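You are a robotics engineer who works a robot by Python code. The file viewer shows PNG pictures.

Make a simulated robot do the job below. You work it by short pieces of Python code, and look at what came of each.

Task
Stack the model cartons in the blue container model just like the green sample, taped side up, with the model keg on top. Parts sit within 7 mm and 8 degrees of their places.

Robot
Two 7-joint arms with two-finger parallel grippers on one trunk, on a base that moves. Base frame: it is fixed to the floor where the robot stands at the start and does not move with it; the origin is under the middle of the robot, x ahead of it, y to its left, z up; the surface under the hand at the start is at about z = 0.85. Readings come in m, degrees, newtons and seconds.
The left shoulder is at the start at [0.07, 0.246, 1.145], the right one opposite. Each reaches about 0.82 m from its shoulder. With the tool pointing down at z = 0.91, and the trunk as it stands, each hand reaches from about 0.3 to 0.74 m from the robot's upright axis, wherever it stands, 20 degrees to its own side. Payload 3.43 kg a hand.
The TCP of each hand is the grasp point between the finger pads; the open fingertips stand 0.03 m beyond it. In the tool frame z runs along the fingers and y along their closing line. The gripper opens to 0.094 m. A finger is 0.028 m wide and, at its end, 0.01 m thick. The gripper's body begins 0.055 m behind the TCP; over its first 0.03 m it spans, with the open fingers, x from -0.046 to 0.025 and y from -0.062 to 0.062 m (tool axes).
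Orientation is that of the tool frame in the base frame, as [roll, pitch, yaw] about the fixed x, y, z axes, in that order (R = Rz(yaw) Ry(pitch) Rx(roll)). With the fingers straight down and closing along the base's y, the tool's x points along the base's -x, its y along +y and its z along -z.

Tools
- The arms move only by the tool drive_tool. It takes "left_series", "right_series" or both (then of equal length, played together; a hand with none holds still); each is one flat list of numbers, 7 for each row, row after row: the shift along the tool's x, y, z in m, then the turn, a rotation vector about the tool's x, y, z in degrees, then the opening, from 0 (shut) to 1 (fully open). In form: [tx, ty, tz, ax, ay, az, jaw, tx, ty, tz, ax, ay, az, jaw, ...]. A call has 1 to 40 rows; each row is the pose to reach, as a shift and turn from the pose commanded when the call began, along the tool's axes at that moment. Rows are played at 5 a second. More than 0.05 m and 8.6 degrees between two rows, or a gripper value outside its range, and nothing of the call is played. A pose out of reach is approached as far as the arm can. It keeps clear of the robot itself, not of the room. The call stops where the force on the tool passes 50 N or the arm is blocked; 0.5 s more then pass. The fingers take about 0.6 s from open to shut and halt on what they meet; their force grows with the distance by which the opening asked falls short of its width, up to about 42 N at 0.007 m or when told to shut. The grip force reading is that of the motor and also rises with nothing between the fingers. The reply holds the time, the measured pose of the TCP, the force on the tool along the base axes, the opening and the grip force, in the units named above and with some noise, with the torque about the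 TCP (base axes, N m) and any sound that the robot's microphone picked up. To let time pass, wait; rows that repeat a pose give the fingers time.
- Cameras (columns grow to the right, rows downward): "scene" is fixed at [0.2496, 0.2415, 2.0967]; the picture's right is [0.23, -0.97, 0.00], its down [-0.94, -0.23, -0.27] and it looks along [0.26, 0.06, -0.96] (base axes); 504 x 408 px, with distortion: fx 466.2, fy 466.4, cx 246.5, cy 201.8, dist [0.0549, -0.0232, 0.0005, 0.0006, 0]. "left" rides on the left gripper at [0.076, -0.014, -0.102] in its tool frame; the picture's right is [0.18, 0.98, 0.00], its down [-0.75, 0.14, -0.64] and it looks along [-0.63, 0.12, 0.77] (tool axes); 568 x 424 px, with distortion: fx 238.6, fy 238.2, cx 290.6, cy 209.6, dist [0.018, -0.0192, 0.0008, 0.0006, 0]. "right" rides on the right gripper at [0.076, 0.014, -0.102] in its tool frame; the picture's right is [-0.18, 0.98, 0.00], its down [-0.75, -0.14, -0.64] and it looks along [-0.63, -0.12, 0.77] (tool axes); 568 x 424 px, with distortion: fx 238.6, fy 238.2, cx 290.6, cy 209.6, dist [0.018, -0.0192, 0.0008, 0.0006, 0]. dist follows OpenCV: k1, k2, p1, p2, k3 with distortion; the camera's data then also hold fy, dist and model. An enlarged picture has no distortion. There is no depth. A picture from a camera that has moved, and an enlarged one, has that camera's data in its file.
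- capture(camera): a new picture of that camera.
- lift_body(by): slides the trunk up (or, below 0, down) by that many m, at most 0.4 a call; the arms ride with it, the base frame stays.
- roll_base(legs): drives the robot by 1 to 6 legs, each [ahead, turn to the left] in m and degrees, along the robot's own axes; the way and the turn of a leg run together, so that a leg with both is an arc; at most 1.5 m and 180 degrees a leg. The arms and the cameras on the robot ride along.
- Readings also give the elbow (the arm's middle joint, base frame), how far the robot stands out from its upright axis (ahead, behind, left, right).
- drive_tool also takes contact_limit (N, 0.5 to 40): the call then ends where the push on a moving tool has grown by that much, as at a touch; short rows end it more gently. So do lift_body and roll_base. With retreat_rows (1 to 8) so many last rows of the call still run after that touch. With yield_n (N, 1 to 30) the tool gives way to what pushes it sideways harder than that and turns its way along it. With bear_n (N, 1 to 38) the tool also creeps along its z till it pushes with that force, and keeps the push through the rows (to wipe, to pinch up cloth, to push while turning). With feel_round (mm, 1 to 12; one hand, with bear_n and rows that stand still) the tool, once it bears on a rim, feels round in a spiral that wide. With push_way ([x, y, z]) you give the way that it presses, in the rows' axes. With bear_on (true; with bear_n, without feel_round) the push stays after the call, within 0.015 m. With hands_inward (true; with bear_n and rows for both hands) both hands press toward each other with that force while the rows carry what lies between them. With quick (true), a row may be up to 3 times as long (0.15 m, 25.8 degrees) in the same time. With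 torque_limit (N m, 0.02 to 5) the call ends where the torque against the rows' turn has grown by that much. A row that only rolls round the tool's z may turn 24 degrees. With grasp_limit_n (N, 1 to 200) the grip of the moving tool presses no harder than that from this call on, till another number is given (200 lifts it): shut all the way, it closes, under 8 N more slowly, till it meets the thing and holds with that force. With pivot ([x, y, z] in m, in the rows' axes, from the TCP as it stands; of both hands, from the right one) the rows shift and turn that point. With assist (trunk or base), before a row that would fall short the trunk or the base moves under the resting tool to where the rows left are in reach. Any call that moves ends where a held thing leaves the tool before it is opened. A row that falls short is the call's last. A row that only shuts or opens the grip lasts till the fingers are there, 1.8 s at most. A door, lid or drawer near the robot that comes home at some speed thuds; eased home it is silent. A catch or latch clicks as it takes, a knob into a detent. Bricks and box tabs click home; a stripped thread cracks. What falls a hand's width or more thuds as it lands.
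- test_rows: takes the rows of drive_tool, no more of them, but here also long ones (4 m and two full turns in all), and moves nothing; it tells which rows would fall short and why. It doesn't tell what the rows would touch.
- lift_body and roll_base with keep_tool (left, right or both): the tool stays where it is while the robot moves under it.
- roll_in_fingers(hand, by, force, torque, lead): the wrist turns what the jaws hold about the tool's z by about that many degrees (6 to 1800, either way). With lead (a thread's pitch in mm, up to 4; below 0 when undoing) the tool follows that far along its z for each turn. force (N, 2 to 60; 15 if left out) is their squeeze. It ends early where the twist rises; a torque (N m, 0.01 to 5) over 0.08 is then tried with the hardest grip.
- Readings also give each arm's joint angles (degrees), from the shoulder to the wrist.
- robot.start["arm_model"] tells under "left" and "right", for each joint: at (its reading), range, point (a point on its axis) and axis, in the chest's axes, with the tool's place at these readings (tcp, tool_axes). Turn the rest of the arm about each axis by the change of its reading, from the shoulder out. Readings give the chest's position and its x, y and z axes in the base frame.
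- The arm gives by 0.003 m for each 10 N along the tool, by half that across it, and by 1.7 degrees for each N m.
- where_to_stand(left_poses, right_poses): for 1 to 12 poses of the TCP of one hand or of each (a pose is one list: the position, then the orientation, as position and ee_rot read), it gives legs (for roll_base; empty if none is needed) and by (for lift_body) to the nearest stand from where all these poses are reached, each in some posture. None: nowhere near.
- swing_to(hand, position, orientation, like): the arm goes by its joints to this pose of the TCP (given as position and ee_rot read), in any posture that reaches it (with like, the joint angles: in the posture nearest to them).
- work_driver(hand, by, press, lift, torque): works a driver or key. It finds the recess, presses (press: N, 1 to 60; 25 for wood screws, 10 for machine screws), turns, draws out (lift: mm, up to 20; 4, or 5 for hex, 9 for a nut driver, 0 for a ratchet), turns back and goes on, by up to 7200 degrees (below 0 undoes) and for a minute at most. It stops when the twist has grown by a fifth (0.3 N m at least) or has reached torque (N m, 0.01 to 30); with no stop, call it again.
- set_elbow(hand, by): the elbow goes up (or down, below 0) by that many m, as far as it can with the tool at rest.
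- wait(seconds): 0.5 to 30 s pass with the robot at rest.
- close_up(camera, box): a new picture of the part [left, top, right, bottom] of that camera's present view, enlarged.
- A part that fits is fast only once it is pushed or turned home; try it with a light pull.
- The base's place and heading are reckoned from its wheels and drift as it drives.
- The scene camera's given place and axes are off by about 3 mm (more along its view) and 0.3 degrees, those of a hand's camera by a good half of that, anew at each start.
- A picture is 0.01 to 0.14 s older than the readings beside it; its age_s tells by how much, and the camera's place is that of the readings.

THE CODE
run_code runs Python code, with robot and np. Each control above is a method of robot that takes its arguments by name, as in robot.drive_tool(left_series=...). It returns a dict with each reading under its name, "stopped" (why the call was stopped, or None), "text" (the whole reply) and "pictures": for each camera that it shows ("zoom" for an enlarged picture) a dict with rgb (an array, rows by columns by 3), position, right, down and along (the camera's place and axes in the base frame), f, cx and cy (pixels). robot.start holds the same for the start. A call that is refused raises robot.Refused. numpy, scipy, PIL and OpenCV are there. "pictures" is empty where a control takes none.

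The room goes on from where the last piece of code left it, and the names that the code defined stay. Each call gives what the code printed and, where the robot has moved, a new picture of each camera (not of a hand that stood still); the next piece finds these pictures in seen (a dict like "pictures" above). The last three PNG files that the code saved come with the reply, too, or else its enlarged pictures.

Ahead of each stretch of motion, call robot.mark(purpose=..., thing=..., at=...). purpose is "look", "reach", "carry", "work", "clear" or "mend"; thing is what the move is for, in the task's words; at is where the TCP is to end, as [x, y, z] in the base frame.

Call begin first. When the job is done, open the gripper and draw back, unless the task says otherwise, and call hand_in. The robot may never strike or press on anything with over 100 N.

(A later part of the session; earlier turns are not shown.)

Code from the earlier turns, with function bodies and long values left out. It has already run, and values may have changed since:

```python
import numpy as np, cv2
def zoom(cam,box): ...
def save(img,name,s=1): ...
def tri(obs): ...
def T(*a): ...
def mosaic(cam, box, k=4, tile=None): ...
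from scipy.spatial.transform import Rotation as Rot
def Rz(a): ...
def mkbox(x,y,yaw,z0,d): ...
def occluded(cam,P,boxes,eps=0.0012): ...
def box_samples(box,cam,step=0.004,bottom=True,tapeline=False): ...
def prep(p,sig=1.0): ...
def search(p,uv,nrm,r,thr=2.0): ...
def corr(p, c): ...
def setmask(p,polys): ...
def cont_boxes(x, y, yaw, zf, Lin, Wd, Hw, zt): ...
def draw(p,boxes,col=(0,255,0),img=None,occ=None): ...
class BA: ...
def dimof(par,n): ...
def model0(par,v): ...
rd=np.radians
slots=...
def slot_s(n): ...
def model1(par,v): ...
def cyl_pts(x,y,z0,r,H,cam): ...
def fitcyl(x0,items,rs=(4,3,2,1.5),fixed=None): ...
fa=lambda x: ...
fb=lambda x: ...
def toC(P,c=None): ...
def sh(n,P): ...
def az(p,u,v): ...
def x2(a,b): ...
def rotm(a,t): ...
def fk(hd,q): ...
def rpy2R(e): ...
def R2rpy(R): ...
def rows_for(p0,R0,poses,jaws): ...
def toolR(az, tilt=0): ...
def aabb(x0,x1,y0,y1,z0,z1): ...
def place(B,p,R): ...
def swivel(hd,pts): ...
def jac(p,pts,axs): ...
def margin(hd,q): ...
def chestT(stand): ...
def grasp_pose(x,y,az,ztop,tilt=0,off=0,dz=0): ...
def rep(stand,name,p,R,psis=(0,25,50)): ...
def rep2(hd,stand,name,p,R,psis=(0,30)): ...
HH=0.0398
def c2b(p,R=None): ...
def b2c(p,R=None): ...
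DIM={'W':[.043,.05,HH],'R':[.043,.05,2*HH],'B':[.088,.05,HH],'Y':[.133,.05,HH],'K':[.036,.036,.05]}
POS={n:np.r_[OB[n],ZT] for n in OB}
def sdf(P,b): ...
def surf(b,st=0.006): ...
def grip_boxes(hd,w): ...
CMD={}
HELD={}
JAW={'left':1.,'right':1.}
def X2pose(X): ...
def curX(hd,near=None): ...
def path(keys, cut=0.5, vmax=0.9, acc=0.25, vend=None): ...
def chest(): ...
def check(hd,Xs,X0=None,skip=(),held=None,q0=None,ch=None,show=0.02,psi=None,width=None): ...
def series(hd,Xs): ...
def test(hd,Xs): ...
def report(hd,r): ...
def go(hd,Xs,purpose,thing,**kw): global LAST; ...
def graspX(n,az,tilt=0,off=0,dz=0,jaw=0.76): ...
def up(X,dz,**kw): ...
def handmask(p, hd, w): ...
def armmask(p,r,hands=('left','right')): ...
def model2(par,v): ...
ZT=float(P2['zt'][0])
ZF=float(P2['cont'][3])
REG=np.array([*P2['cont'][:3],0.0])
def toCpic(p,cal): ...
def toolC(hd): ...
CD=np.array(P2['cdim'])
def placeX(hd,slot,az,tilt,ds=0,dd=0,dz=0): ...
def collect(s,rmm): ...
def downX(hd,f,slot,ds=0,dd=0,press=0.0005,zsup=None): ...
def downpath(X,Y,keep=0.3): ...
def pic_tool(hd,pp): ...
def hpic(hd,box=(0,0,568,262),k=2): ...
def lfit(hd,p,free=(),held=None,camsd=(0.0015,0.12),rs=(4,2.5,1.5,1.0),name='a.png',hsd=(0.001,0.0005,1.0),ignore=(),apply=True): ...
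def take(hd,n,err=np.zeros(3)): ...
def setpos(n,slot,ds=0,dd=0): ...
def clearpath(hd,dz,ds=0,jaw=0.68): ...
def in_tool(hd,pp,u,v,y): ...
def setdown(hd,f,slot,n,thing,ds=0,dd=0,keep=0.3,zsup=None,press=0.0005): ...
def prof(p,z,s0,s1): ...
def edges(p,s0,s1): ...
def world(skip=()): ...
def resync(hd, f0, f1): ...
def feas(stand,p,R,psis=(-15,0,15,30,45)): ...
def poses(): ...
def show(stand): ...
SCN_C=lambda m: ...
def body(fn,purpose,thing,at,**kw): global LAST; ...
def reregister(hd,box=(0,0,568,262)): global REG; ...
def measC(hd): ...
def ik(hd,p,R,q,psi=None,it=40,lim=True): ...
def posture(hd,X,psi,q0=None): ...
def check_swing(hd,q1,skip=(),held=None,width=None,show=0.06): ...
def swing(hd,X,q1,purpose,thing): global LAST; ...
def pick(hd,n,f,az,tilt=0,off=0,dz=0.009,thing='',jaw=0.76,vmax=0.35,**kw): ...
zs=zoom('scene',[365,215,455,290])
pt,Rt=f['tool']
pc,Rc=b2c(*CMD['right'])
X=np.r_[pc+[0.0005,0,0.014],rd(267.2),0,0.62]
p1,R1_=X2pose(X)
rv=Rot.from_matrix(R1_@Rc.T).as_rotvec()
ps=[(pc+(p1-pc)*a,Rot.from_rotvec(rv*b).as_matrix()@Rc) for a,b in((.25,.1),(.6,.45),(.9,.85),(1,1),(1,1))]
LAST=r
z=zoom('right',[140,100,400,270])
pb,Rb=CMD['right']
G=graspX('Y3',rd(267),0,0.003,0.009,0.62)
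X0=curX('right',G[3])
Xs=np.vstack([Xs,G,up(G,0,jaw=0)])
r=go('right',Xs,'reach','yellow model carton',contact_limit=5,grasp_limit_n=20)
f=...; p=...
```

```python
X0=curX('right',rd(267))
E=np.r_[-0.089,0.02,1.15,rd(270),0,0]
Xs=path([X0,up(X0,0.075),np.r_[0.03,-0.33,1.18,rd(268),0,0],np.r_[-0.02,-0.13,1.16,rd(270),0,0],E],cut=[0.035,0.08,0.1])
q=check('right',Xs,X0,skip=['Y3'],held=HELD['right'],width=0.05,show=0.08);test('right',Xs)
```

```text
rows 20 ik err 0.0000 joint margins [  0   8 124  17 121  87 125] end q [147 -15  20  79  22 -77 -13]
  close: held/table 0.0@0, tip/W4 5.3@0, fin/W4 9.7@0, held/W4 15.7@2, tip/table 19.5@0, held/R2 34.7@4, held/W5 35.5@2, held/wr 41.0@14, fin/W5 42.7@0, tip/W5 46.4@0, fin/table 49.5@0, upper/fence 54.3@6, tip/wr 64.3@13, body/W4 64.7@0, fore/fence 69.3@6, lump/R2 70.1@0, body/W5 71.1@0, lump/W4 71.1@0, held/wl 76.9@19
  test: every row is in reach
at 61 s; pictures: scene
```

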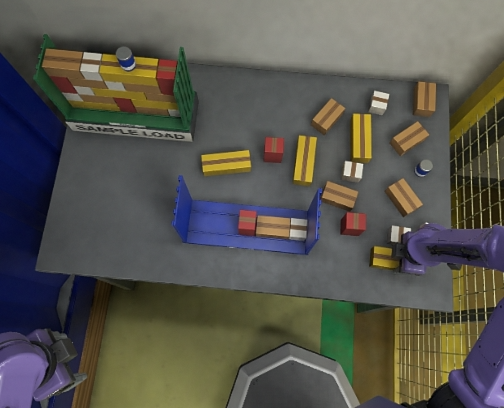

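```python
r=go('right',Xs,'carry','yellow model carton')
assert r['stopped'] is None and r['right_width']>0.045
u=np.array(LAST['chest axes'][0])
r=body(robot.roll_base,'carry','yellow model carton',CMD['right'][0]+u*0.104,legs=[[0.104,0]])
POS['Y3'][:2]=[5,5]
def reregister(hd,held=None,box=(0,0,568,262)):
    global REG
    p=hpic(hd,box);f=lfit(hd,p,held=held,camsd=(0.006,0.6),rs=(10,7,5,3,2,1.2))
    (t2,R2),(t1,R1)=f['tool'],p['tool'];M=R2@R1.T;a=np.arctan2(M[1,0]-M[0,1],M[0,0]+M[1,1])
    tb=c2b(t1);REG[2]-=a;o=tb-Rz(REG[2])@t2;REG[:2]=o[:2];print('REG',REG,'yaw fix %.2f'%np.degrees(a))
    f['err']=t2-b2c(CMD[hd][0]);print('err now',f['err']*1e3);return f
f=reregister('right','Y3')
```

```text
t 65.4 stopped: None | at C [-0.0889  0.0183  1.1506] err mm [ 0.1 -1.7  0.6] deg [-0.1   0.4   0.11]
  F [0.5, -1.7, -0.8] T [-0.03, 0.0, 0.0] w 0.0494 grip 21.0 q [145.7, -10.9, 24.3, 79.1, 16.6, -77.7, -8.8] elbow C [-0.249 -0.253  1.452] chest z 1.2352 swivel 5
  extra {"right joints allow a turn about the tool's z of": [20.0, -240.0], 'stops so far': '1, the hardest at 74 N'}
t 67.3 stopped: None | at C [-0.2654  0.3378  1.2393] err mm [ 1.2  1.8 -0.3] deg [-0.07 -0.19 -0.  ]
  F [0.0, 0.1, 0.3] T [0.03, -0.02, 0.01] w 0.067 grip 0.1 q [169.2, 51.0, 23.8, 104.8, -16.2, -106.9, -22.0] elbow C [-0.6    0.291  1.416] chest z 1.2362 swivel 60
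  extra {'stops so far': '1, the hardest at 74 N'}
t 67.3 stopped: None | at C [-0.002   0.0711  1.1515] err mm [1.3 0.4 0.5] deg [-0.    0.2   0.11]
  F [-0.7, -0.5, -0.2] T [-0.01, -0.01, -0.02] w 0.0494 grip 20.7 q [145.8, -10.9, 24.3, 79.1, 16.6, -77.7, -8.8] elbow C [-0.164 -0.199  1.453] chest z 1.2362 swivel 5
  extra {'stops so far': '1, the hardest at 74 N'}
base [0.0802, 0.0646, 39.2] C [-0.4711 -0.1751] heading 31.2 [0.59, 0.272, 0.543, 0.31]
fit fl 22/0.28 R1 95/0.11 R3 18/0.39 Y4 109/0.17 held 86/0.18
  tool seen-cmd mm [1.1 2.  2.4] deg [-0.12  0.48 -0.42] seen-pic mm [-0.2  1.3  0.4] sd [1.  1.  0.7]
   held delta mm [ 0.1  0.1 -0.1] deg [ 0.46 -0.1  -0.02] | centre [-0.002   0.0755] underside 1.1044 yaw -90.27 up [-0.23 -0.15]
REG [0.524  0.3008 0.1426 0.    ] yaw fix -0.38
err now [1.274  0.6841 2.3747]
at 67 s; pictures: scene, right, left, a.png
```

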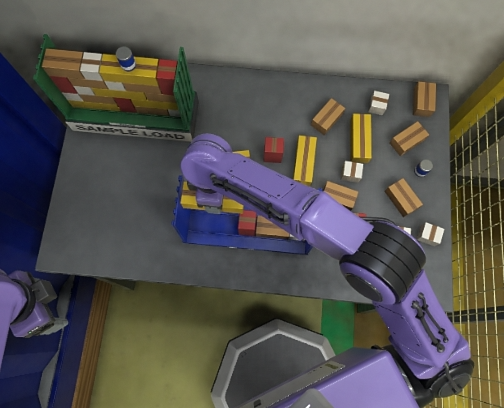

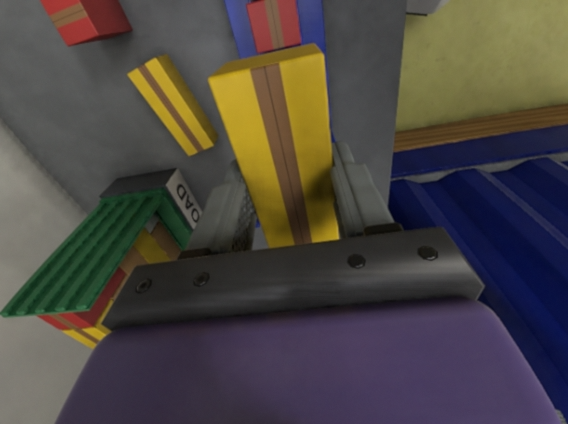

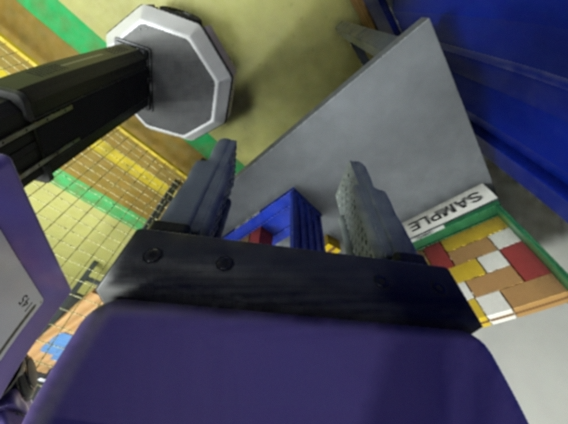

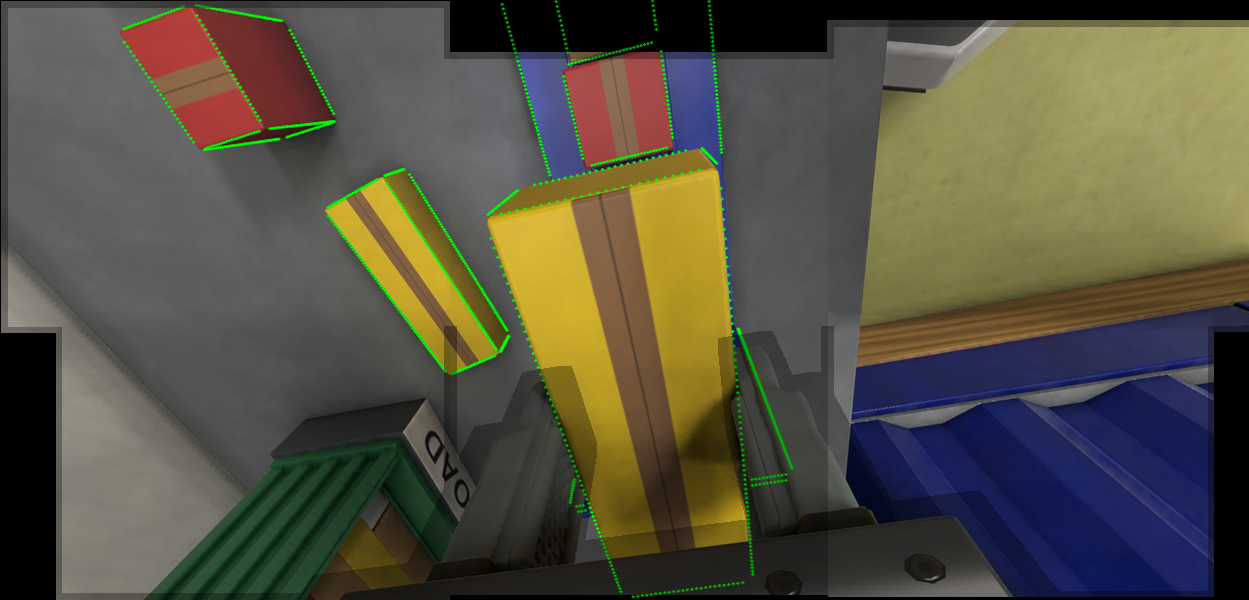

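```python
def sfit(free=(),box=(165,165,330,265),held=None,hd='right',k=5,name='c.png',rs=(3,2,1.2),apply=False,extra=None):
    m=mosaic('scene',list(box),k);p=SCN_C(m)
    rC=dict(LAST);M=Rz(REG[2]).T
    rC['chest position']=b2c(LAST['chest position']);rC['chest axes']=(M@np.array(LAST['chest axes']).T).T
    for h_ in('left','right'):
        t,R=b2c(np.array(LAST[h_+'_position']),rpy2R(LAST[h_+'_ee_rot']));rC[h_+'_position']=t;rC[h_+'_ee_rot']=R2rpy(R)
    setmask(p,armmask(p,rC))
    par={n:POS[n][:3].copy() for n in free};par['cam']=np.zeros(6);par['round']=[0.00025]
    pri={'cam':(0,np.array([.0003]*3+[rd(.01)]*3))}
    for n in free: pri[n]=(POS[n][:3].copy(),np.array([.01,.01,rd(5)]))
    if held is not None: par['h']=np.zeros(3);pri['h']=(0,np.array([.005,.005,rd(2)]))
    def model(par,v):
        B=cont_boxes(0,0,0,ZF,*CD,ZT)
        for n in POS:
            if POS[n][0]>2: continue
            B[('_' if n=='K' else '')+n]=mkbox(*(par[n] if n in par else POS[n][:3]),POS[n][3],DIM[n[0]])
        if held is not None: B['held']=(held[0]+[*par['h'][:2],0],Rz(par['h'][2])@held[1],held[2])
        return B
    v=dict(p=p,c=['cam']);b=BA(par,pri,model,[v]);b.solve([k for k in par if k!='round'],rs=rs);par=b.par
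    rr=b.resid(par,True)[0];i=0;txt=[]
    for o in b.obs[0]: n=len(o[1]);txt.append('%s %d/%.2f'%(o[0],n,np.median(np.abs(rr[i:i+n]))*.5));i+=n
    print('scene fit',' '.join(txt))
    for n in free:
        print('  ',n,'moved mm',((par[n][:2]-POS[n][:2])*1e3).round(1),'deg %.1f'%np.degrees(par[n][2]-POS[n][2]),'now',par[n][:2],'sd',(b.sd[n][:2]*1e3).round(1))
        if apply: POS[n][:3]=par[n]
    if held is not None: print('   held off by mm',(par['h'][:2]*1e3).round(1),'deg %.2f'%np.degrees(par['h'][2]),'sd',(b.sd['h'][:2]*1e3).round(1))
    im=draw(b.cam(v,par),model(par,v));im[~p['mask']]=(im[~p['mask']]*.7).astype(np.uint8);save(im,name,1.5);return par
sp=sfit(['R3','B6'],held=f['box'])
PL=placeX('right','y1',rd(270),0,ds=0.0002);X0=curX('right',rd(270))
Hv=up(PL,0.09,s=PL[1]-0.006);Hv[:3]-=f['err']*[1,1,.5]
Xs=path([X0,up(Hv,0.09,s=Hv[1]-0.004),Hv],cut=0.06,vmax=0.6,vend=0.12)
q=check('right',Xs,X0,skip=['Y3'],held=HELD['right'],width=0.05);test('right',Xs)
check('right',path([Hv,PL]),Hv,skip=['Y3'],held=HELD['right'],width=0.05,q0=q)
```

```text
scene fit wl 79/0.19 R1 10/0.03 R3 28/0.04 B6 12/0.13 Y1 14/0.10 held 33/0.08
   R3 moved mm [0.6 0.3] deg 0.3 now [0.     0.0005] sd [0.4 0.4]
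   B6 moved mm [ 0.5 -0.2] deg 0.3 now [-0.0005 -0.0682] sd [2.1 1.4]
   held off by mm [-0.6 -1.7] deg 0.25 sd [0.3 0.3]
 rows 10 ik err 0.0000 joint margins [ 24   6 123  63 148  87 157] end q [129 -17  19  79   9 -57 -15]
  close: held/wl 8.4@9, held/R3 8.6@9
  test: every row is in reach
 rows 7 ik err 0.0000 joint margins [ 41   3 128  65 155 107 156] end q [116 -20  15  72   6 -49 -16]
  close: held/R3 -3.5@2, held/floor -0.6@6, held/rail1 1.2@6, held/rail2 1.6@5, held/wl 1.7@6, held/table 11.2@6, tip/rail1 14.0@6, tip/rail2 14.0@6, tip/floor 19.0@6
at 67 s; pictures: scene, c.png
```

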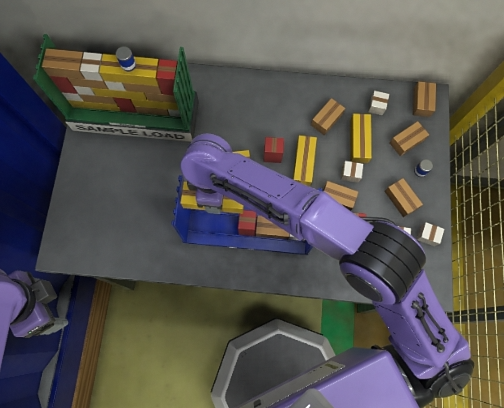

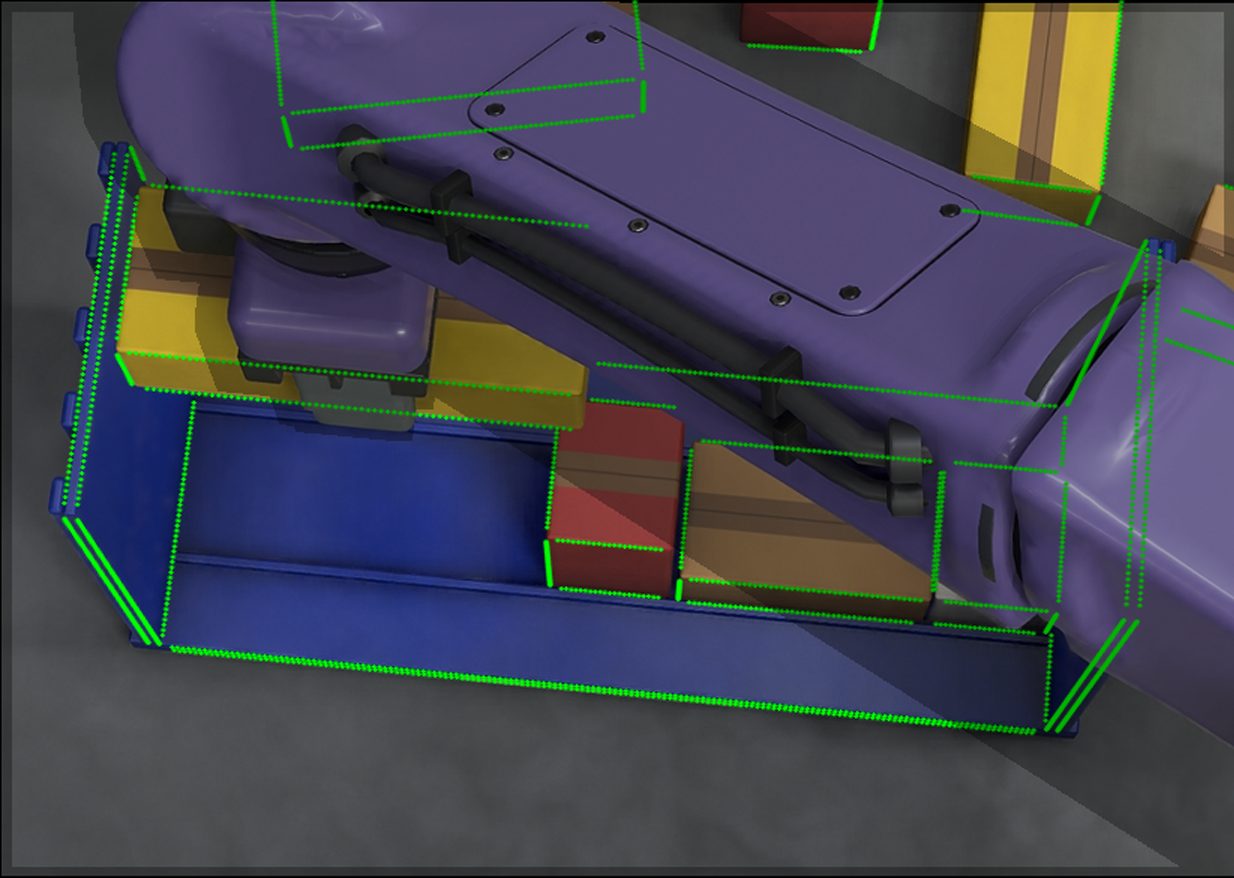

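```python
POS['R3'][:3]=[-0.0003,0.0004,np.pi/2]
Hv=up(PL,0.088,s=PL[1]-0.003);Hv[:3]-=[0.0007,-0.001,0.001]
Xs=path([X0,up(Hv,0.09,s=Hv[1]-0.006),Hv],cut=0.06,vmax=0.6,vend=0.10)
r=go('right',Xs,'carry','yellow model carton')
p=hpic('right');f=lfit('right',p,held='Y3',camsd=(0.003,0.2));sp=sfit([],held=f['box'])
```

```text
t 69.7 stopped: None | at C [0.0012 0.0871 0.9973] err mm [ 2.2  1.8 -0.3] deg [-0.1   0.4  -0.27]
  F [-0.3, 0.4, -1.4] T [-0.02, -0.01, 0.01] w 0.0494 grip 20.9 q [127.3, -13.2, 23.6, 78.1, 1.5, -58.4, -9.6] elbow C [-0.121 -0.16   1.381] chest z 1.2343 swivel 11
  extra {"right joints allow a turn about the tool's z of": [30.0, -200.0], 'stops so far': '1, the hardest at 74 N'}
fit fl 58/0.18 R1 25/0.12 R3 29/0.05 Y4 109/0.17 held 84/0.17
  tool seen-cmd mm [1.7 0.9 0.6] deg [-0.03  0.46 -0.22] seen-pic mm [-2.  -0.5 -2.1] sd [0.4 0.4 0.3]
   held delta mm [ 0.   0.1 -0. ] deg [ 0.23 -0.05 -0.09] | centre [0.0008 0.0891] underside 0.9491 yaw -90.26 up [-0.48 -0.19]
scene fit wl 65/0.22 wr 10/0.15 R1 18/0.11 R3 15/0.03 Y1 41/0.14 Y4 21/0.30 held 33/0.09
   held off by mm [-0.3 -0.9] deg 0.10 sd [0.2 0.3]
at 70 s; pictures: scene, right, a.png, c.png
```

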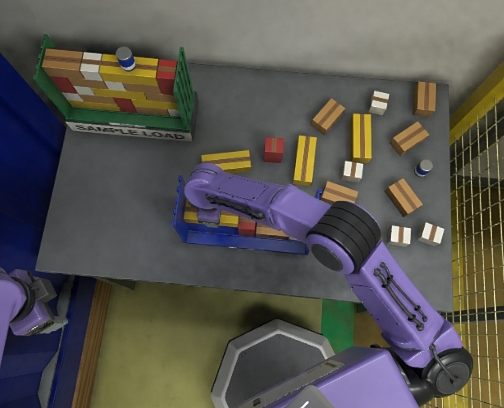

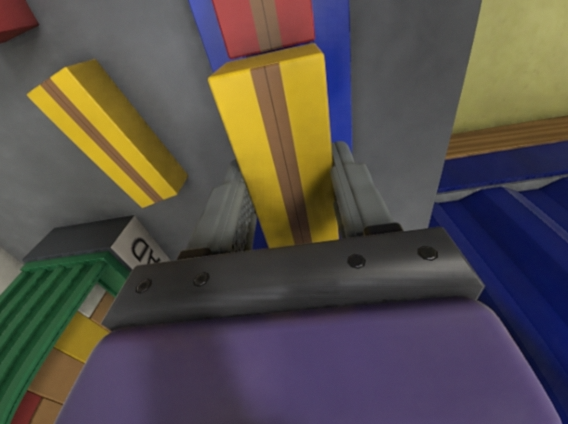

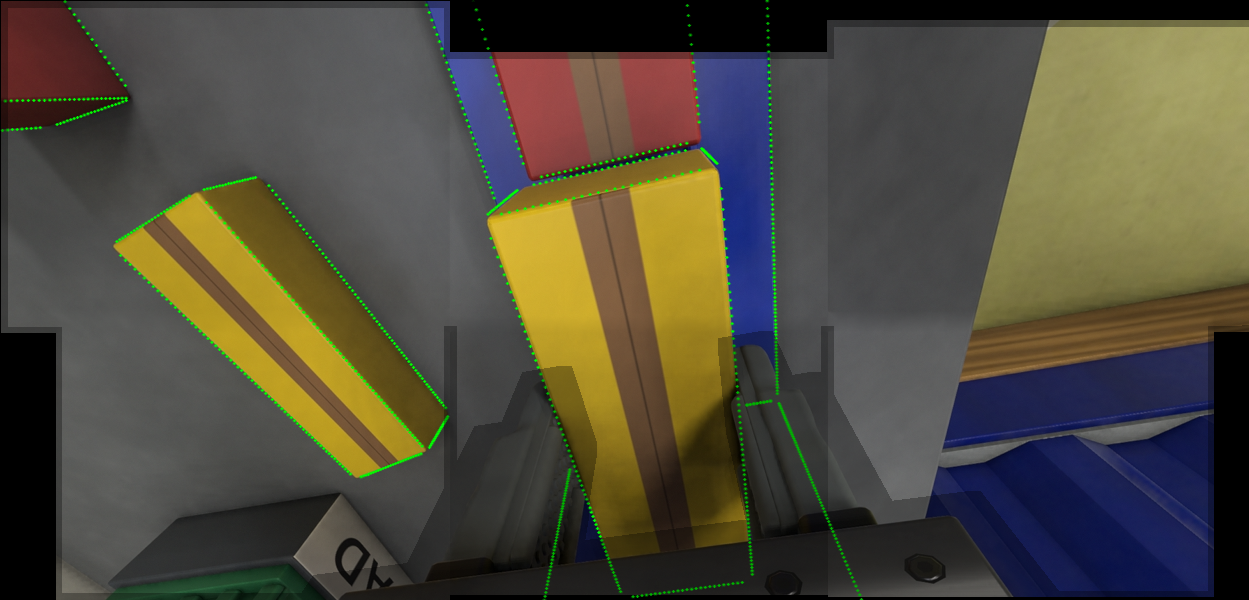

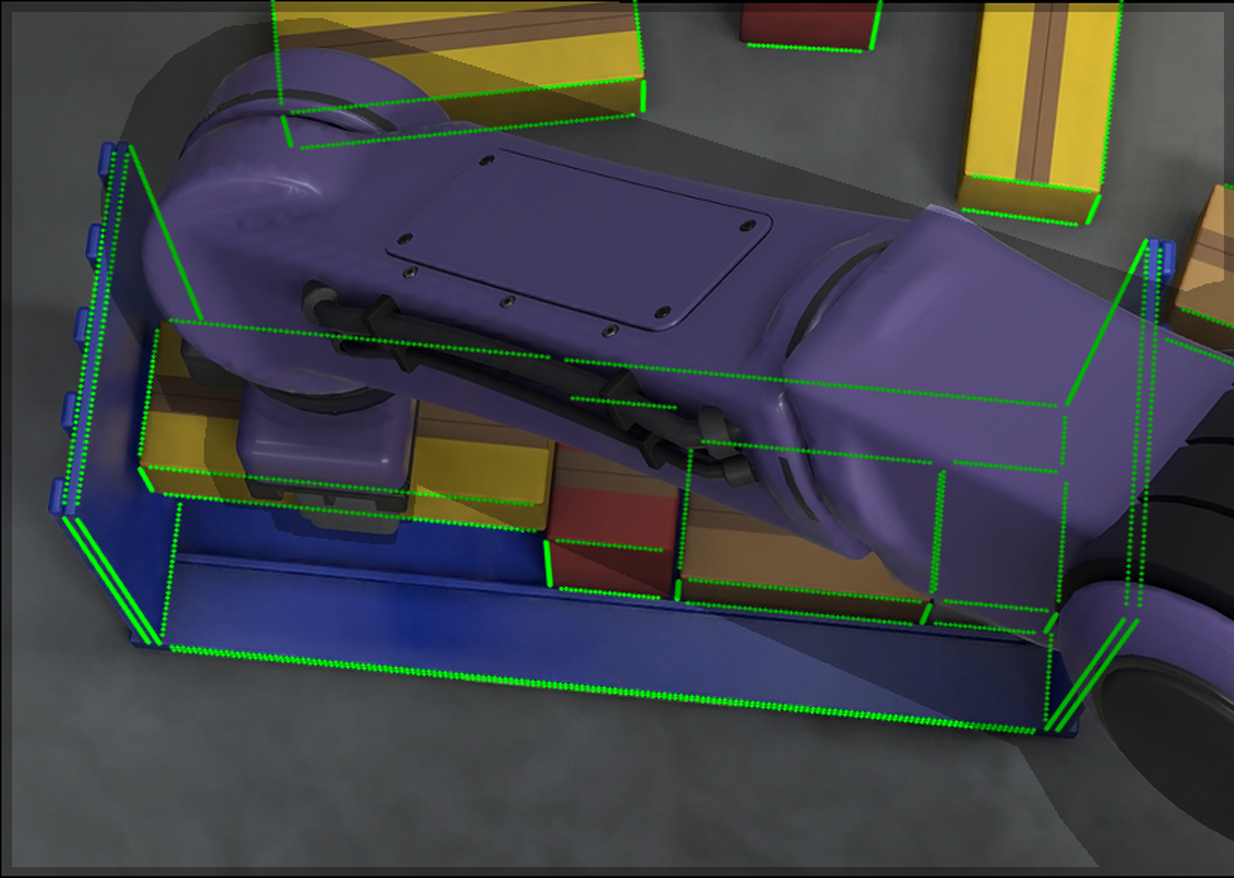

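```python
def lower(hd,f,slot,thing,stop,ds=0,dd=0,lat=0.005,limit=6,vmax=0.1):
    X,Y=downX(hd,f,slot,ds,dd,press=-stop);A=up(Y,X[2]-Y[2]-lat)
    Xs=np.vstack([path([X,A,Y],cut=0.003,vmax=vmax,acc=0.04,vend=0.04),Y]);print(len(Xs))
    return go(hd,Xs,'carry',thing,contact_limit=limit)
f['box']=(f['box'][0]+[-0.0001,-0.0005,0],*f['box'][1:]);f0=f
r=lower('right',f,'y1','yellow model carton',0.009,ds=0.0004,lat=0.003)
p=hpic('right');f=lfit('right',p,held='Y3',camsd=(0.003,0.2));sp=sfit([],held=f['box'])
```

```text
shift mm [ -0.7   1.9 -78.5] turn [ 0.26 -0.19]
19
t 73.7 stopped: None | at C [0.0009 0.089  0.9212] err mm [2.7 1.8 2.1] deg [0.09 0.3  0.07]
  F [-0.8, 0.0, -1.3] T [0.0, 0.02, 0.0] w 0.0494 grip 20.6 q [115.9, -14.5, 21.8, 73.5, -5.7, -51.5, -9.4] elbow C [-0.103 -0.143  1.329] chest z 1.2347 swivel 14
  extra {"right joints allow a turn about the tool's z of": [40.0, -200.0], 'stops so far': '1, the hardest at 74 N'}
fit fl 50/0.20 R3 29/0.11 Y4 88/0.19 held 25/0.05
  tool seen-cmd mm [ 1.4 -0.7  0.7] deg [0.17 0.35 0.25] seen-pic mm [-2.2 -1.  -0.7] sd [0.3 0.3 0.2]
   held delta mm [-0.   0.1  0.1] deg [ 0.06 -0.26 -0.21] | centre [0.     0.0894] underside 0.8708 yaw -89.74 up [-0.64  0.05]
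scene fit wl 85/0.25 wr 7/0.12 R1 18/0.19 R3 3/0.09 Y1 41/0.14 Y4 63/0.26 held 35/0.12
   held off by mm [-0.2 -0.3] deg 0.05 sd [0.2 0.3]
at 74 s; pictures: scene, right, a.png, c.png
```

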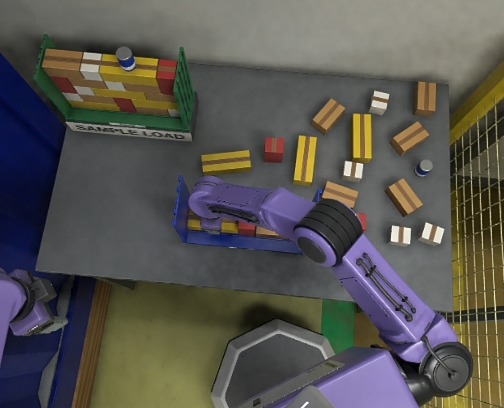

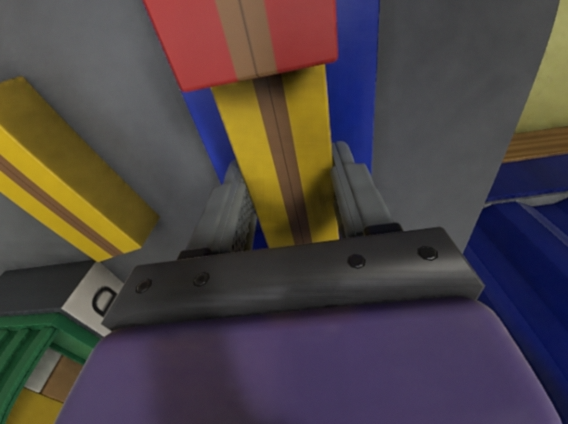

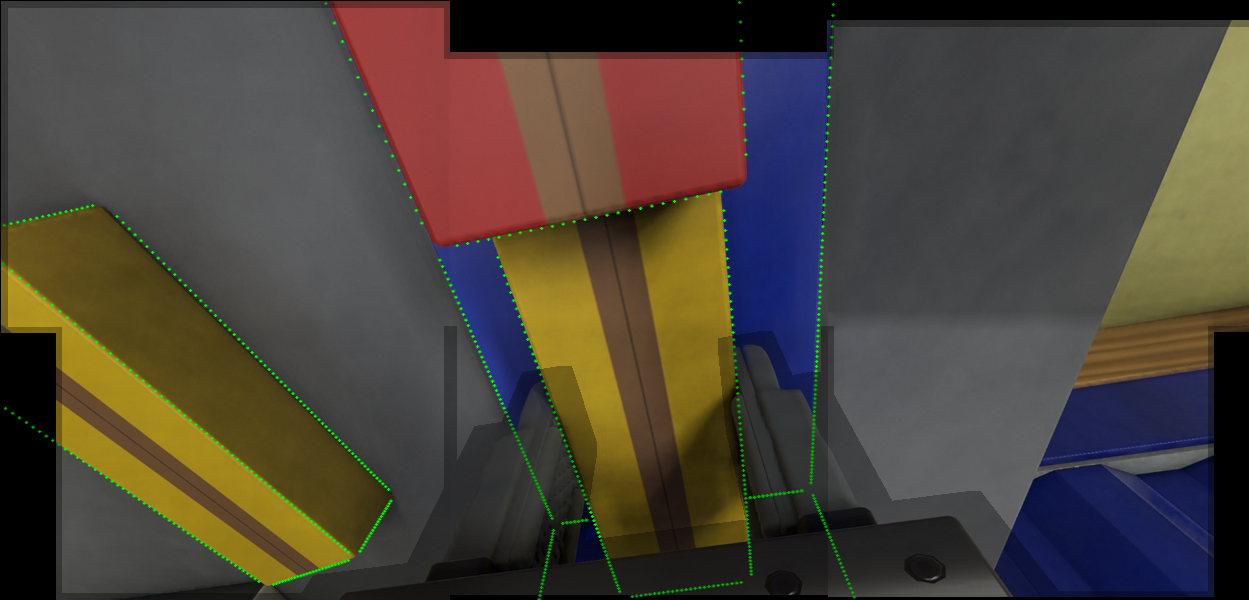

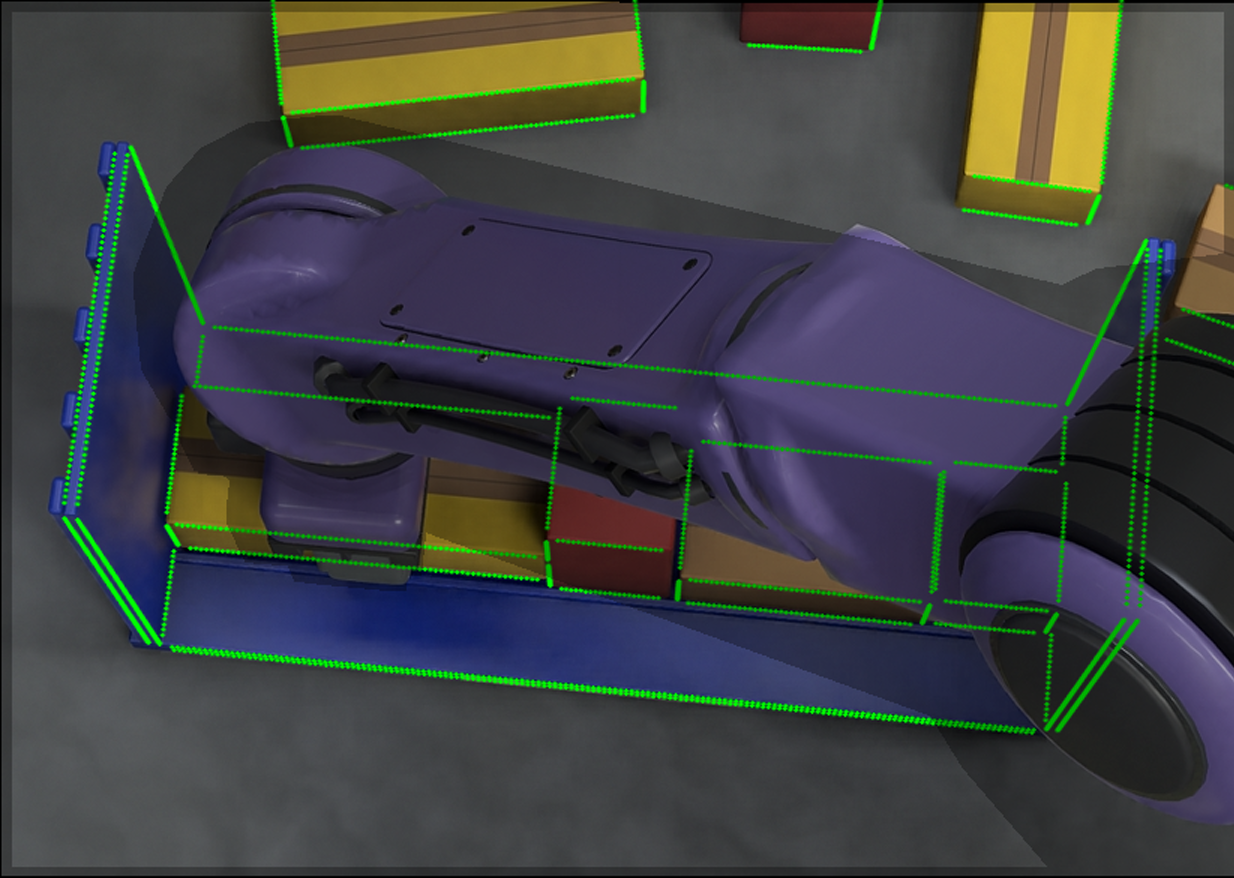

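```python
def downX(hd,f,slot,ds=0,dd=0,press=0.0005,zsup=None,gain=0.6):
    c,R,hs=f['box'];X=curX(hd);k,cc,w,r=slots[slot]
    yaw=np.arctan2(R[1,0],R[0,0]);dy=(np.pi/2-yaw+np.pi/2)%np.pi-np.pi/2
    u=np.array([np.cos(X[3]),np.sin(X[3]),0]);dt=-(R[:,2]@u)
    tgt=np.array([dd,slot_s(slot)+ds,(ZF+r*HH if zsup is None else zsup)+hs[2]-press])
    Y=X.copy();Y[3]+=dy*gain;Y[4]+=dt*gain
    pt=f['tool'][0];M=toolR(Y[3],Y[4])@toolR(X[3],X[4]).T
    Y[:3]+=tgt-(pt+M@(c-pt));print('  shift mm',((Y-X)[:3]*1e3).round(1),'turn',np.degrees((Y-X)[3:5]).round(2));return X,Y
f0=f
r,f=setdown('right',f,'y1','Y3','yellow model carton',ds=-0.0002,dd=-0.0001)
```

```text
shift mm [-0.2  0.4 -9.7] turn [-0.15  0.03]
t 75.3 stopped: None | at C [0.0003 0.089  0.9103] err mm [2.3 1.4 1. ] deg [0.16 0.3  0.22]
  F [-1.0, -1.0, 2.1] T [0.0, -0.03, 0.02] w 0.0494 grip 21.1 q [114.4, -14.9, 21.4, 72.5, -6.0, -50.9, -9.6] elbow C [-0.105 -0.14   1.327] chest z 1.2358 swivel 14
  extra {'left_mean force': [0.07, 0.02, -0.04], 'right_mean force': [0.01, -0.29, 2.14], "right joints allow a turn about the tool's z of": [40.0, -190.0], 'stops so far': '1, the hardest at 74 N'}
fit fl 43/0.50 R3 29/0.23 Y4 128/0.22 held 23/0.02
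  tool seen-cmd mm [1.7 0.  1.8] deg [0.22 0.38 0.32] seen-pic mm [-0.7  0.6 -1. ] sd [0.3 0.3 0.2]
   held delta mm [-0.  0.  0.] deg [ 0.02 -0.06 -0.02] | centre [0.0001 0.0905] underside 0.8622 yaw -89.85 up [-0.63  0.03]
at 75 s; pictures: scene, right, b.png
```

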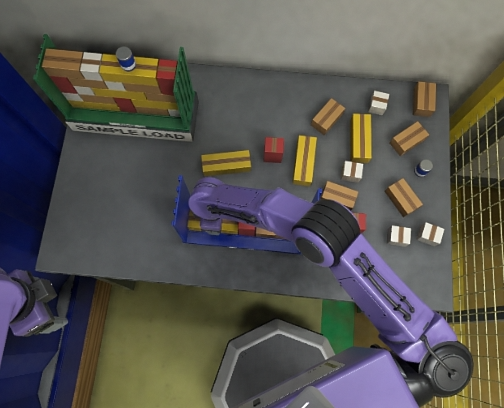

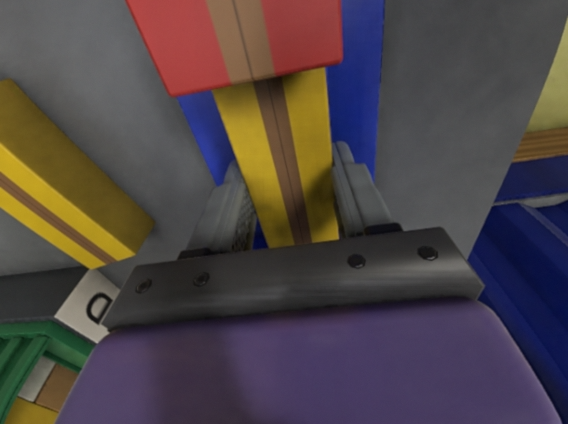

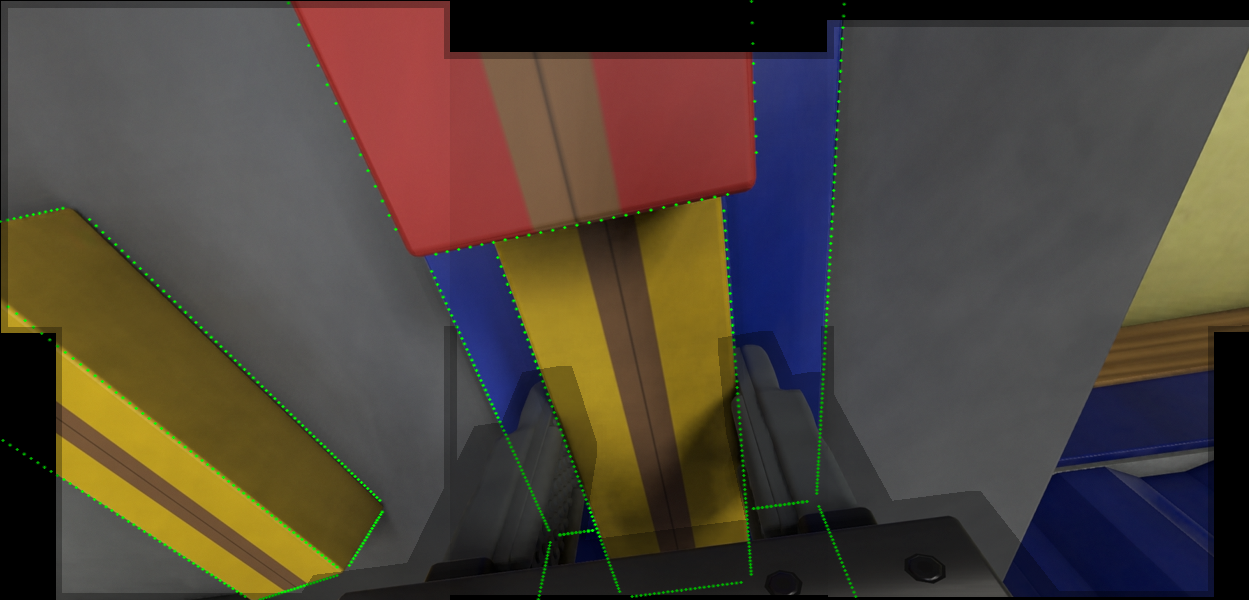

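```python
setpos('Y3','y1',0.0,0.0)
Xs=clearpath('right',0.10,-0.01,jaw=0.72);check('right',Xs,show=0.012)
r=go('right',Xs,'clear','yellow model carton')
p=hpic('right');f=lfit('right',p,free=['Y3'],camsd=(0.003,0.2))
def simheld(n,G):
    pt,Rt=X2pose(G);c,R,hs=mkbox(*POS[n],DIM[n[0]]);c=Rt.T@(c-pt);R=Rt.T@R
    if R[0,0]<0: R=R@Rz(np.pi)
    HELD['sim']=(c,R,hs);return HELD['sim']
X0=curX('right',rd(270))
G=graspX('Y1',np.pi,0,0.002,0.009);H=up(G,0.04)
Xn=path([X0,up(X0,0.03,d=0.12,s=0.0,az=rd(225)),up(G,0.12),H],cut=[0.08,0.06])
q=check('right',Xn,X0);test('right',Xn);q=check('right',path([H,G]),H,q0=q,skip=['Y1'])
hb=simheld('Y1',G);PL=placeX('sim','y2',rd(90),0);Hv=up(PL,0.048,s=PL[1]+0.003)
Xc=path([G,up(G,0.12),np.r_[0.13,-0.03,1.04,rd(110),0,0],up(Hv,0.05,s=Hv[1]+0.02),Hv],cut=[0.05,0.06,0.04])
q=check('right',Xc,G,q0=q,skip=['Y1'],held=hb,width=.05);q=check('right',path([Hv,PL]),Hv,q0=q,skip=['Y1'],held=hb,width=.05)
```

```text
rows 8 ik err 0.0000 joint margins [ 41   8 121  63 158 106 163] end q [129 -11  26  81  -2 -58  -8]
  close: tip/Y3 6.9@0, fin/Y3 10.5@0
t 77.6 stopped: None | at C [0.001  0.0786 1.0097] err mm [3.  1.  0.4] deg [0.16 0.3  0.22]
  F [-0.3, 0.3, 0.8] T [-0.03, 0.01, 0.03] w 0.0672 grip 0.0 q [129.0, -10.3, 25.7, 80.8, -1.7, -58.9, -8.2] elbow C [-0.116 -0.168  1.393] chest z 1.2357 swivel 14
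  extra {"right joints allow a turn about the tool's z of": [50.0, -200.0], 'stops so far': '1, the hardest at 74 N'}
fit wl 45/0.13 fl 60/0.33 R1 35/0.26 R3 37/0.22 Y3 60/0.20 Y4 101/0.26
  tool seen-cmd mm [ 1.4 -0.5  0.1] deg [0.14 0.24 0.45] seen-pic mm [-0.9 -0.9  0. ] sd [0.4 0.4 0.3]
   Y3 moved mm [-0.4  0.3] deg 0.4 now [-0.0004  0.0903] 90.4 sd [0.2 0.4]
 rows 18 ik err 0.0000 joint margins [ 40  12 121  63 147 101 133] end q [118   5  -5  73  17 -52  38]
  close: fin/R1 14.0@17, tip/R1 16.5@15
  test: every row is in reach
 rows 5 ik err 0.0000 joint margins [ 52  28 142  67 147 112 134] end q [112   6  -5  69  16 -49  37]
  close: fin/R1 10.6@1, tip/R1 16.6@0, tip/table 18.8@4
 rows 19 ik err 0.0000 joint margins [ 19   0 138  30 120 101  49] end q [148 -22   2 114  42 -41 119]
  close: held/table 0.0@0, held/wr 5.0@18, held/R3 8.2@18, tip/table 18.8@0
 rows 5 ik err 0.0000 joint margins [ 22   1 145  30 122 123  53] end q [140 -22   1 113  42 -33 115]
  close: held/W1 0.0@4, held/B6 0.0@4, held/R3 0.2@1, held/wr 2.0@4, tip/B6 18.8@4
at 78 s; pictures: scene, right, a.png
```

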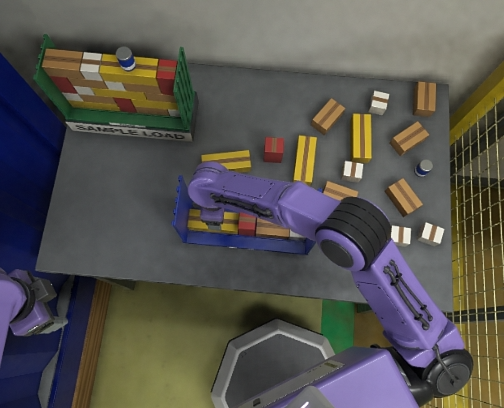

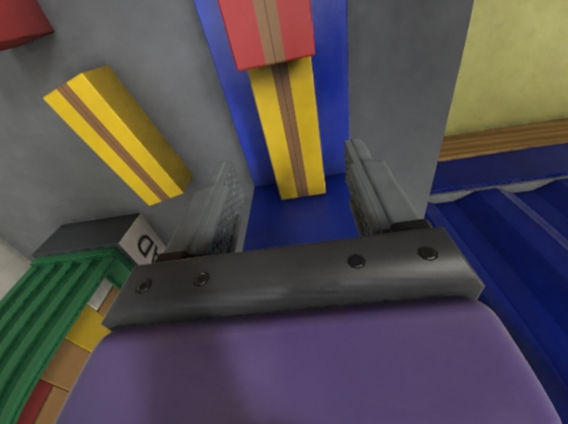

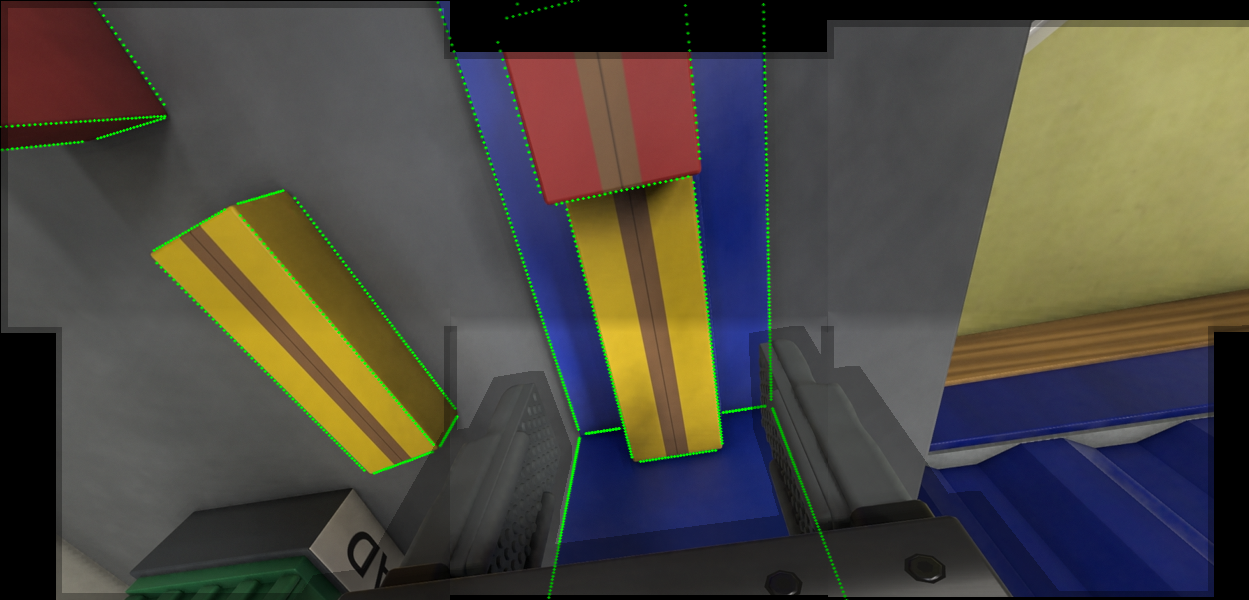

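```python
H=up(G,0.04,jaw=0.72);H[1]-=0.002
Xn=path([X0,up(X0,0.03,d=0.12,s=-0.01,az=rd(225)),up(H,0.09),H],cut=[0.08,0.05],vend=0.15)
r=go('right',Xn,'reach','yellow model carton')
p=hpic('right');f=lfit('right',p,free=['Y1'],camsd=(0.003,0.2),rs=(6,4,2.5,1.5,1))
```

```text
t 81.7 stopped: None | at C [ 0.2008 -0.1407  0.9375] err mm [ 1.5  2.3 -1. ] deg [0.12 0.4  0.22]
  F [-0.1, 0.2, 0.2] T [0.01, 0.0, 0.03] w 0.0672 grip 0.1 q [117.4, 5.8, -5.3, 71.9, 17.3, -53.3, 37.3] elbow C [-0.038 -0.237  1.343] chest z 1.2357 swivel -2
  extra {"right joints allow a turn about the tool's z of": [150.0, -250.0], 'stops so far': '1, the hardest at 74 N'}
fit W3 129/0.10 R1 120/0.24 B1 15/0.22 B3 40/0.26 B4 89/0.08 B5 14/0.33 Y1 104/0.05 Y2 37/0.17 Y4 48/0.24
  tool seen-cmd mm [ 3.  -0.4 -2. ] deg [0.06 0.61 0.42] seen-pic mm [ 0.5 -1.2 -0.4] sd [0.2 0.2 0.1]
   Y1 moved mm [-0.2  0.3] deg 0.0 now [ 0.201  -0.1408] -2.5 sd [0.4 0.1]
at 82 s; pictures: scene, right, a.png
```

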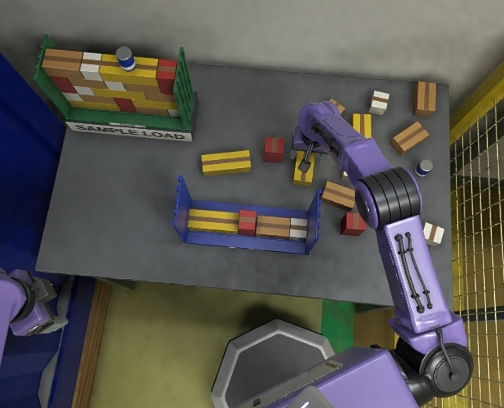

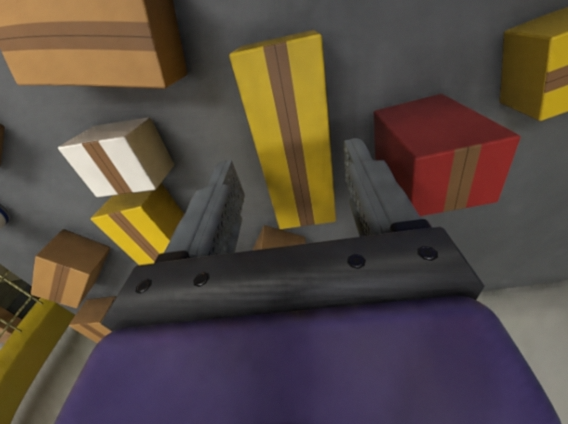

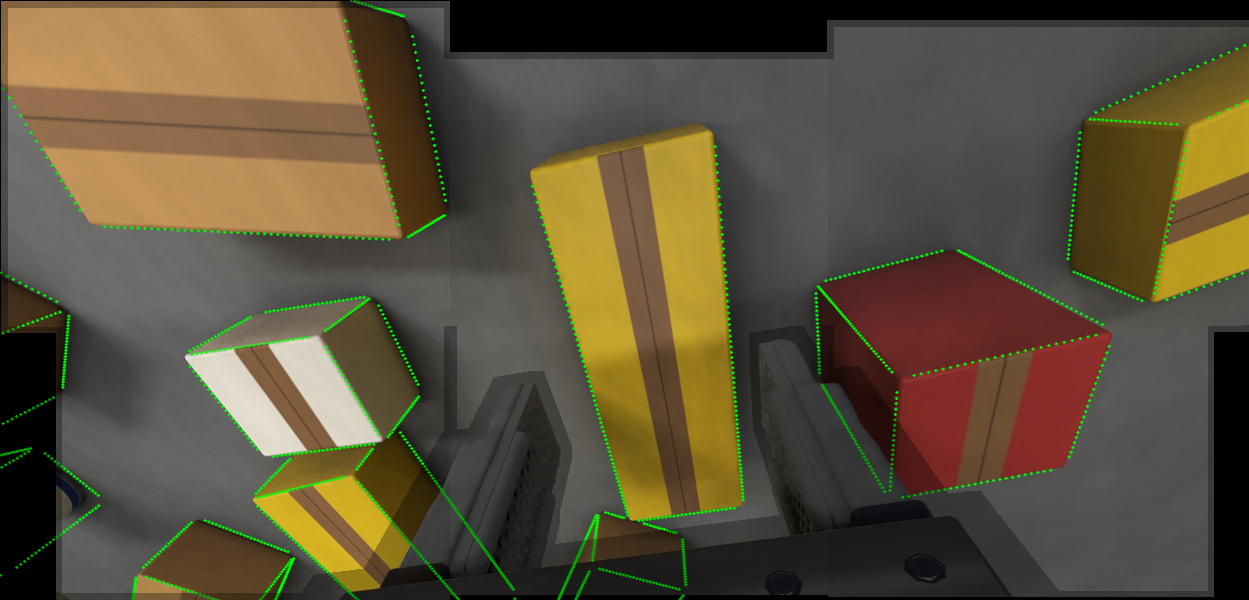

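```python
def belief(hd,dp,drot):
    pb,Rb=CMD[hd];M=Rz(REG[2]);CMD[hd]=(pb+M@np.array(dp),Rot.from_rotvec(M@rd(np.array(drot,float))).as_matrix()@Rb)
belief('right',[0.0025,-0.0004,-0.0015],[0.1,0.42,0.3]);f['err']=f['tool'][0]-b2c(CMD['right'][0])
def pick(hd,n,f,az,tilt=0,off=0,dz=0.009,thing='',jaw=None):
    jaw=jaw or JAW[hd];G=graspX(n,az,tilt,off,dz,jaw);G[:3]-=f['err'];X0=curX(hd,G[3]);G[3]+=2*np.pi*np.round((X0[3]-G[3])/2/np.pi);X0[5]=jaw
    Xs=path([X0,up(G,(X0[2]-G[2])*0.8),G],cut=0.005,vmax=0.1,acc=0.08);Xs=np.vstack([Xs,G,up(G,0,jaw=0)])
    r=go(hd,Xs,'reach',thing,grasp_limit_n=20,contact_limit=6)
    assert r['stopped'] is None and (n=='K' or 0.046<r[hd+'_width']<0.055),'grasp'
    take(hd,n,f['err'])
    if n!='K':
        p=hpic(hd);f=lfit(hd,p,held=n,hsd=(0.002,0.0005,0.5),camsd=(0.003,0.2),name='b.png')
    POS[n][:2]=5;return f
f=pick('right','Y1',f,np.pi,off=0.002,thing='yellow model carton')
hb=HELD['right'];X0=curX('right',np.pi);PL=placeX('right','y2',rd(90),0);Hv=up(PL,0.048,s=PL[1]+0.003)
Xc=path([X0,up(X0,0.12),np.r_[0.13,-0.03,1.04,rd(110),0,0],up(Hv,0.05,s=Hv[1]+0.02),Hv],cut=[0.05,0.06,0.04],vend=0.1)
q=check('right',Xc,X0,held=hb,width=.05,show=0.03);test('right',Xc)
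```

```text
t 85.4 stopped: None | at C [ 0.1986 -0.14    0.9003] err mm [0.  0.7 1.2] deg [-0.1  0.  -0.3]
  F [-0.2, -0.2, 0.1] T [-0.04, 0.03, -0.01] w 0.0497 grip 19.7 q [112.3, 5.3, -5.1, 69.9, 16.8, -49.4, 36.9] elbow C [-0.034 -0.231  1.319] chest z 1.2357 swivel -3
  extra {'left_mean force': [0.0, 0.01, -0.03], 'right_mean force': [0.22, -0.22, 0.19], "right joints allow a turn about the tool's z of": [150.0, -250.0], 'stops so far': '1, the hardest at 74 N'}
fit W3 129/0.11 R1 100/0.20 B3 7/0.19 B4 75/0.09 Y2 27/0.20 Y4 33/0.28 held 84/0.13
  tool seen-cmd mm [ 1.  -1.1  0.2] deg [-0.09  0.19 -0.13] seen-pic mm [ 0.9 -1.2 -0.7] sd [0.3 0.3 0.1]
   held delta mm [ 0.4  0.3 -0.3] deg [0.13 0.22 0.04] | centre [ 0.2011 -0.1422] underside 0.8501 yaw 177.45 up [-0.02  0.24]
 rows 22 ik err 0.0000 joint margins [ 18   0 138  30 119 101  49] end q [148 -22   2 114  42 -41 119]
  close: held/table -0.1@0, held/wr 4.9@21, held/R3 7.9@21, tip/table 19.3@0, fin/R1 21.1@0, tip/R1 27.0@0, lump/wr 27.1@21, body/R1 29.0@0
  test: every row is in reach
at 85 s; pictures: scene, right, b.png
```

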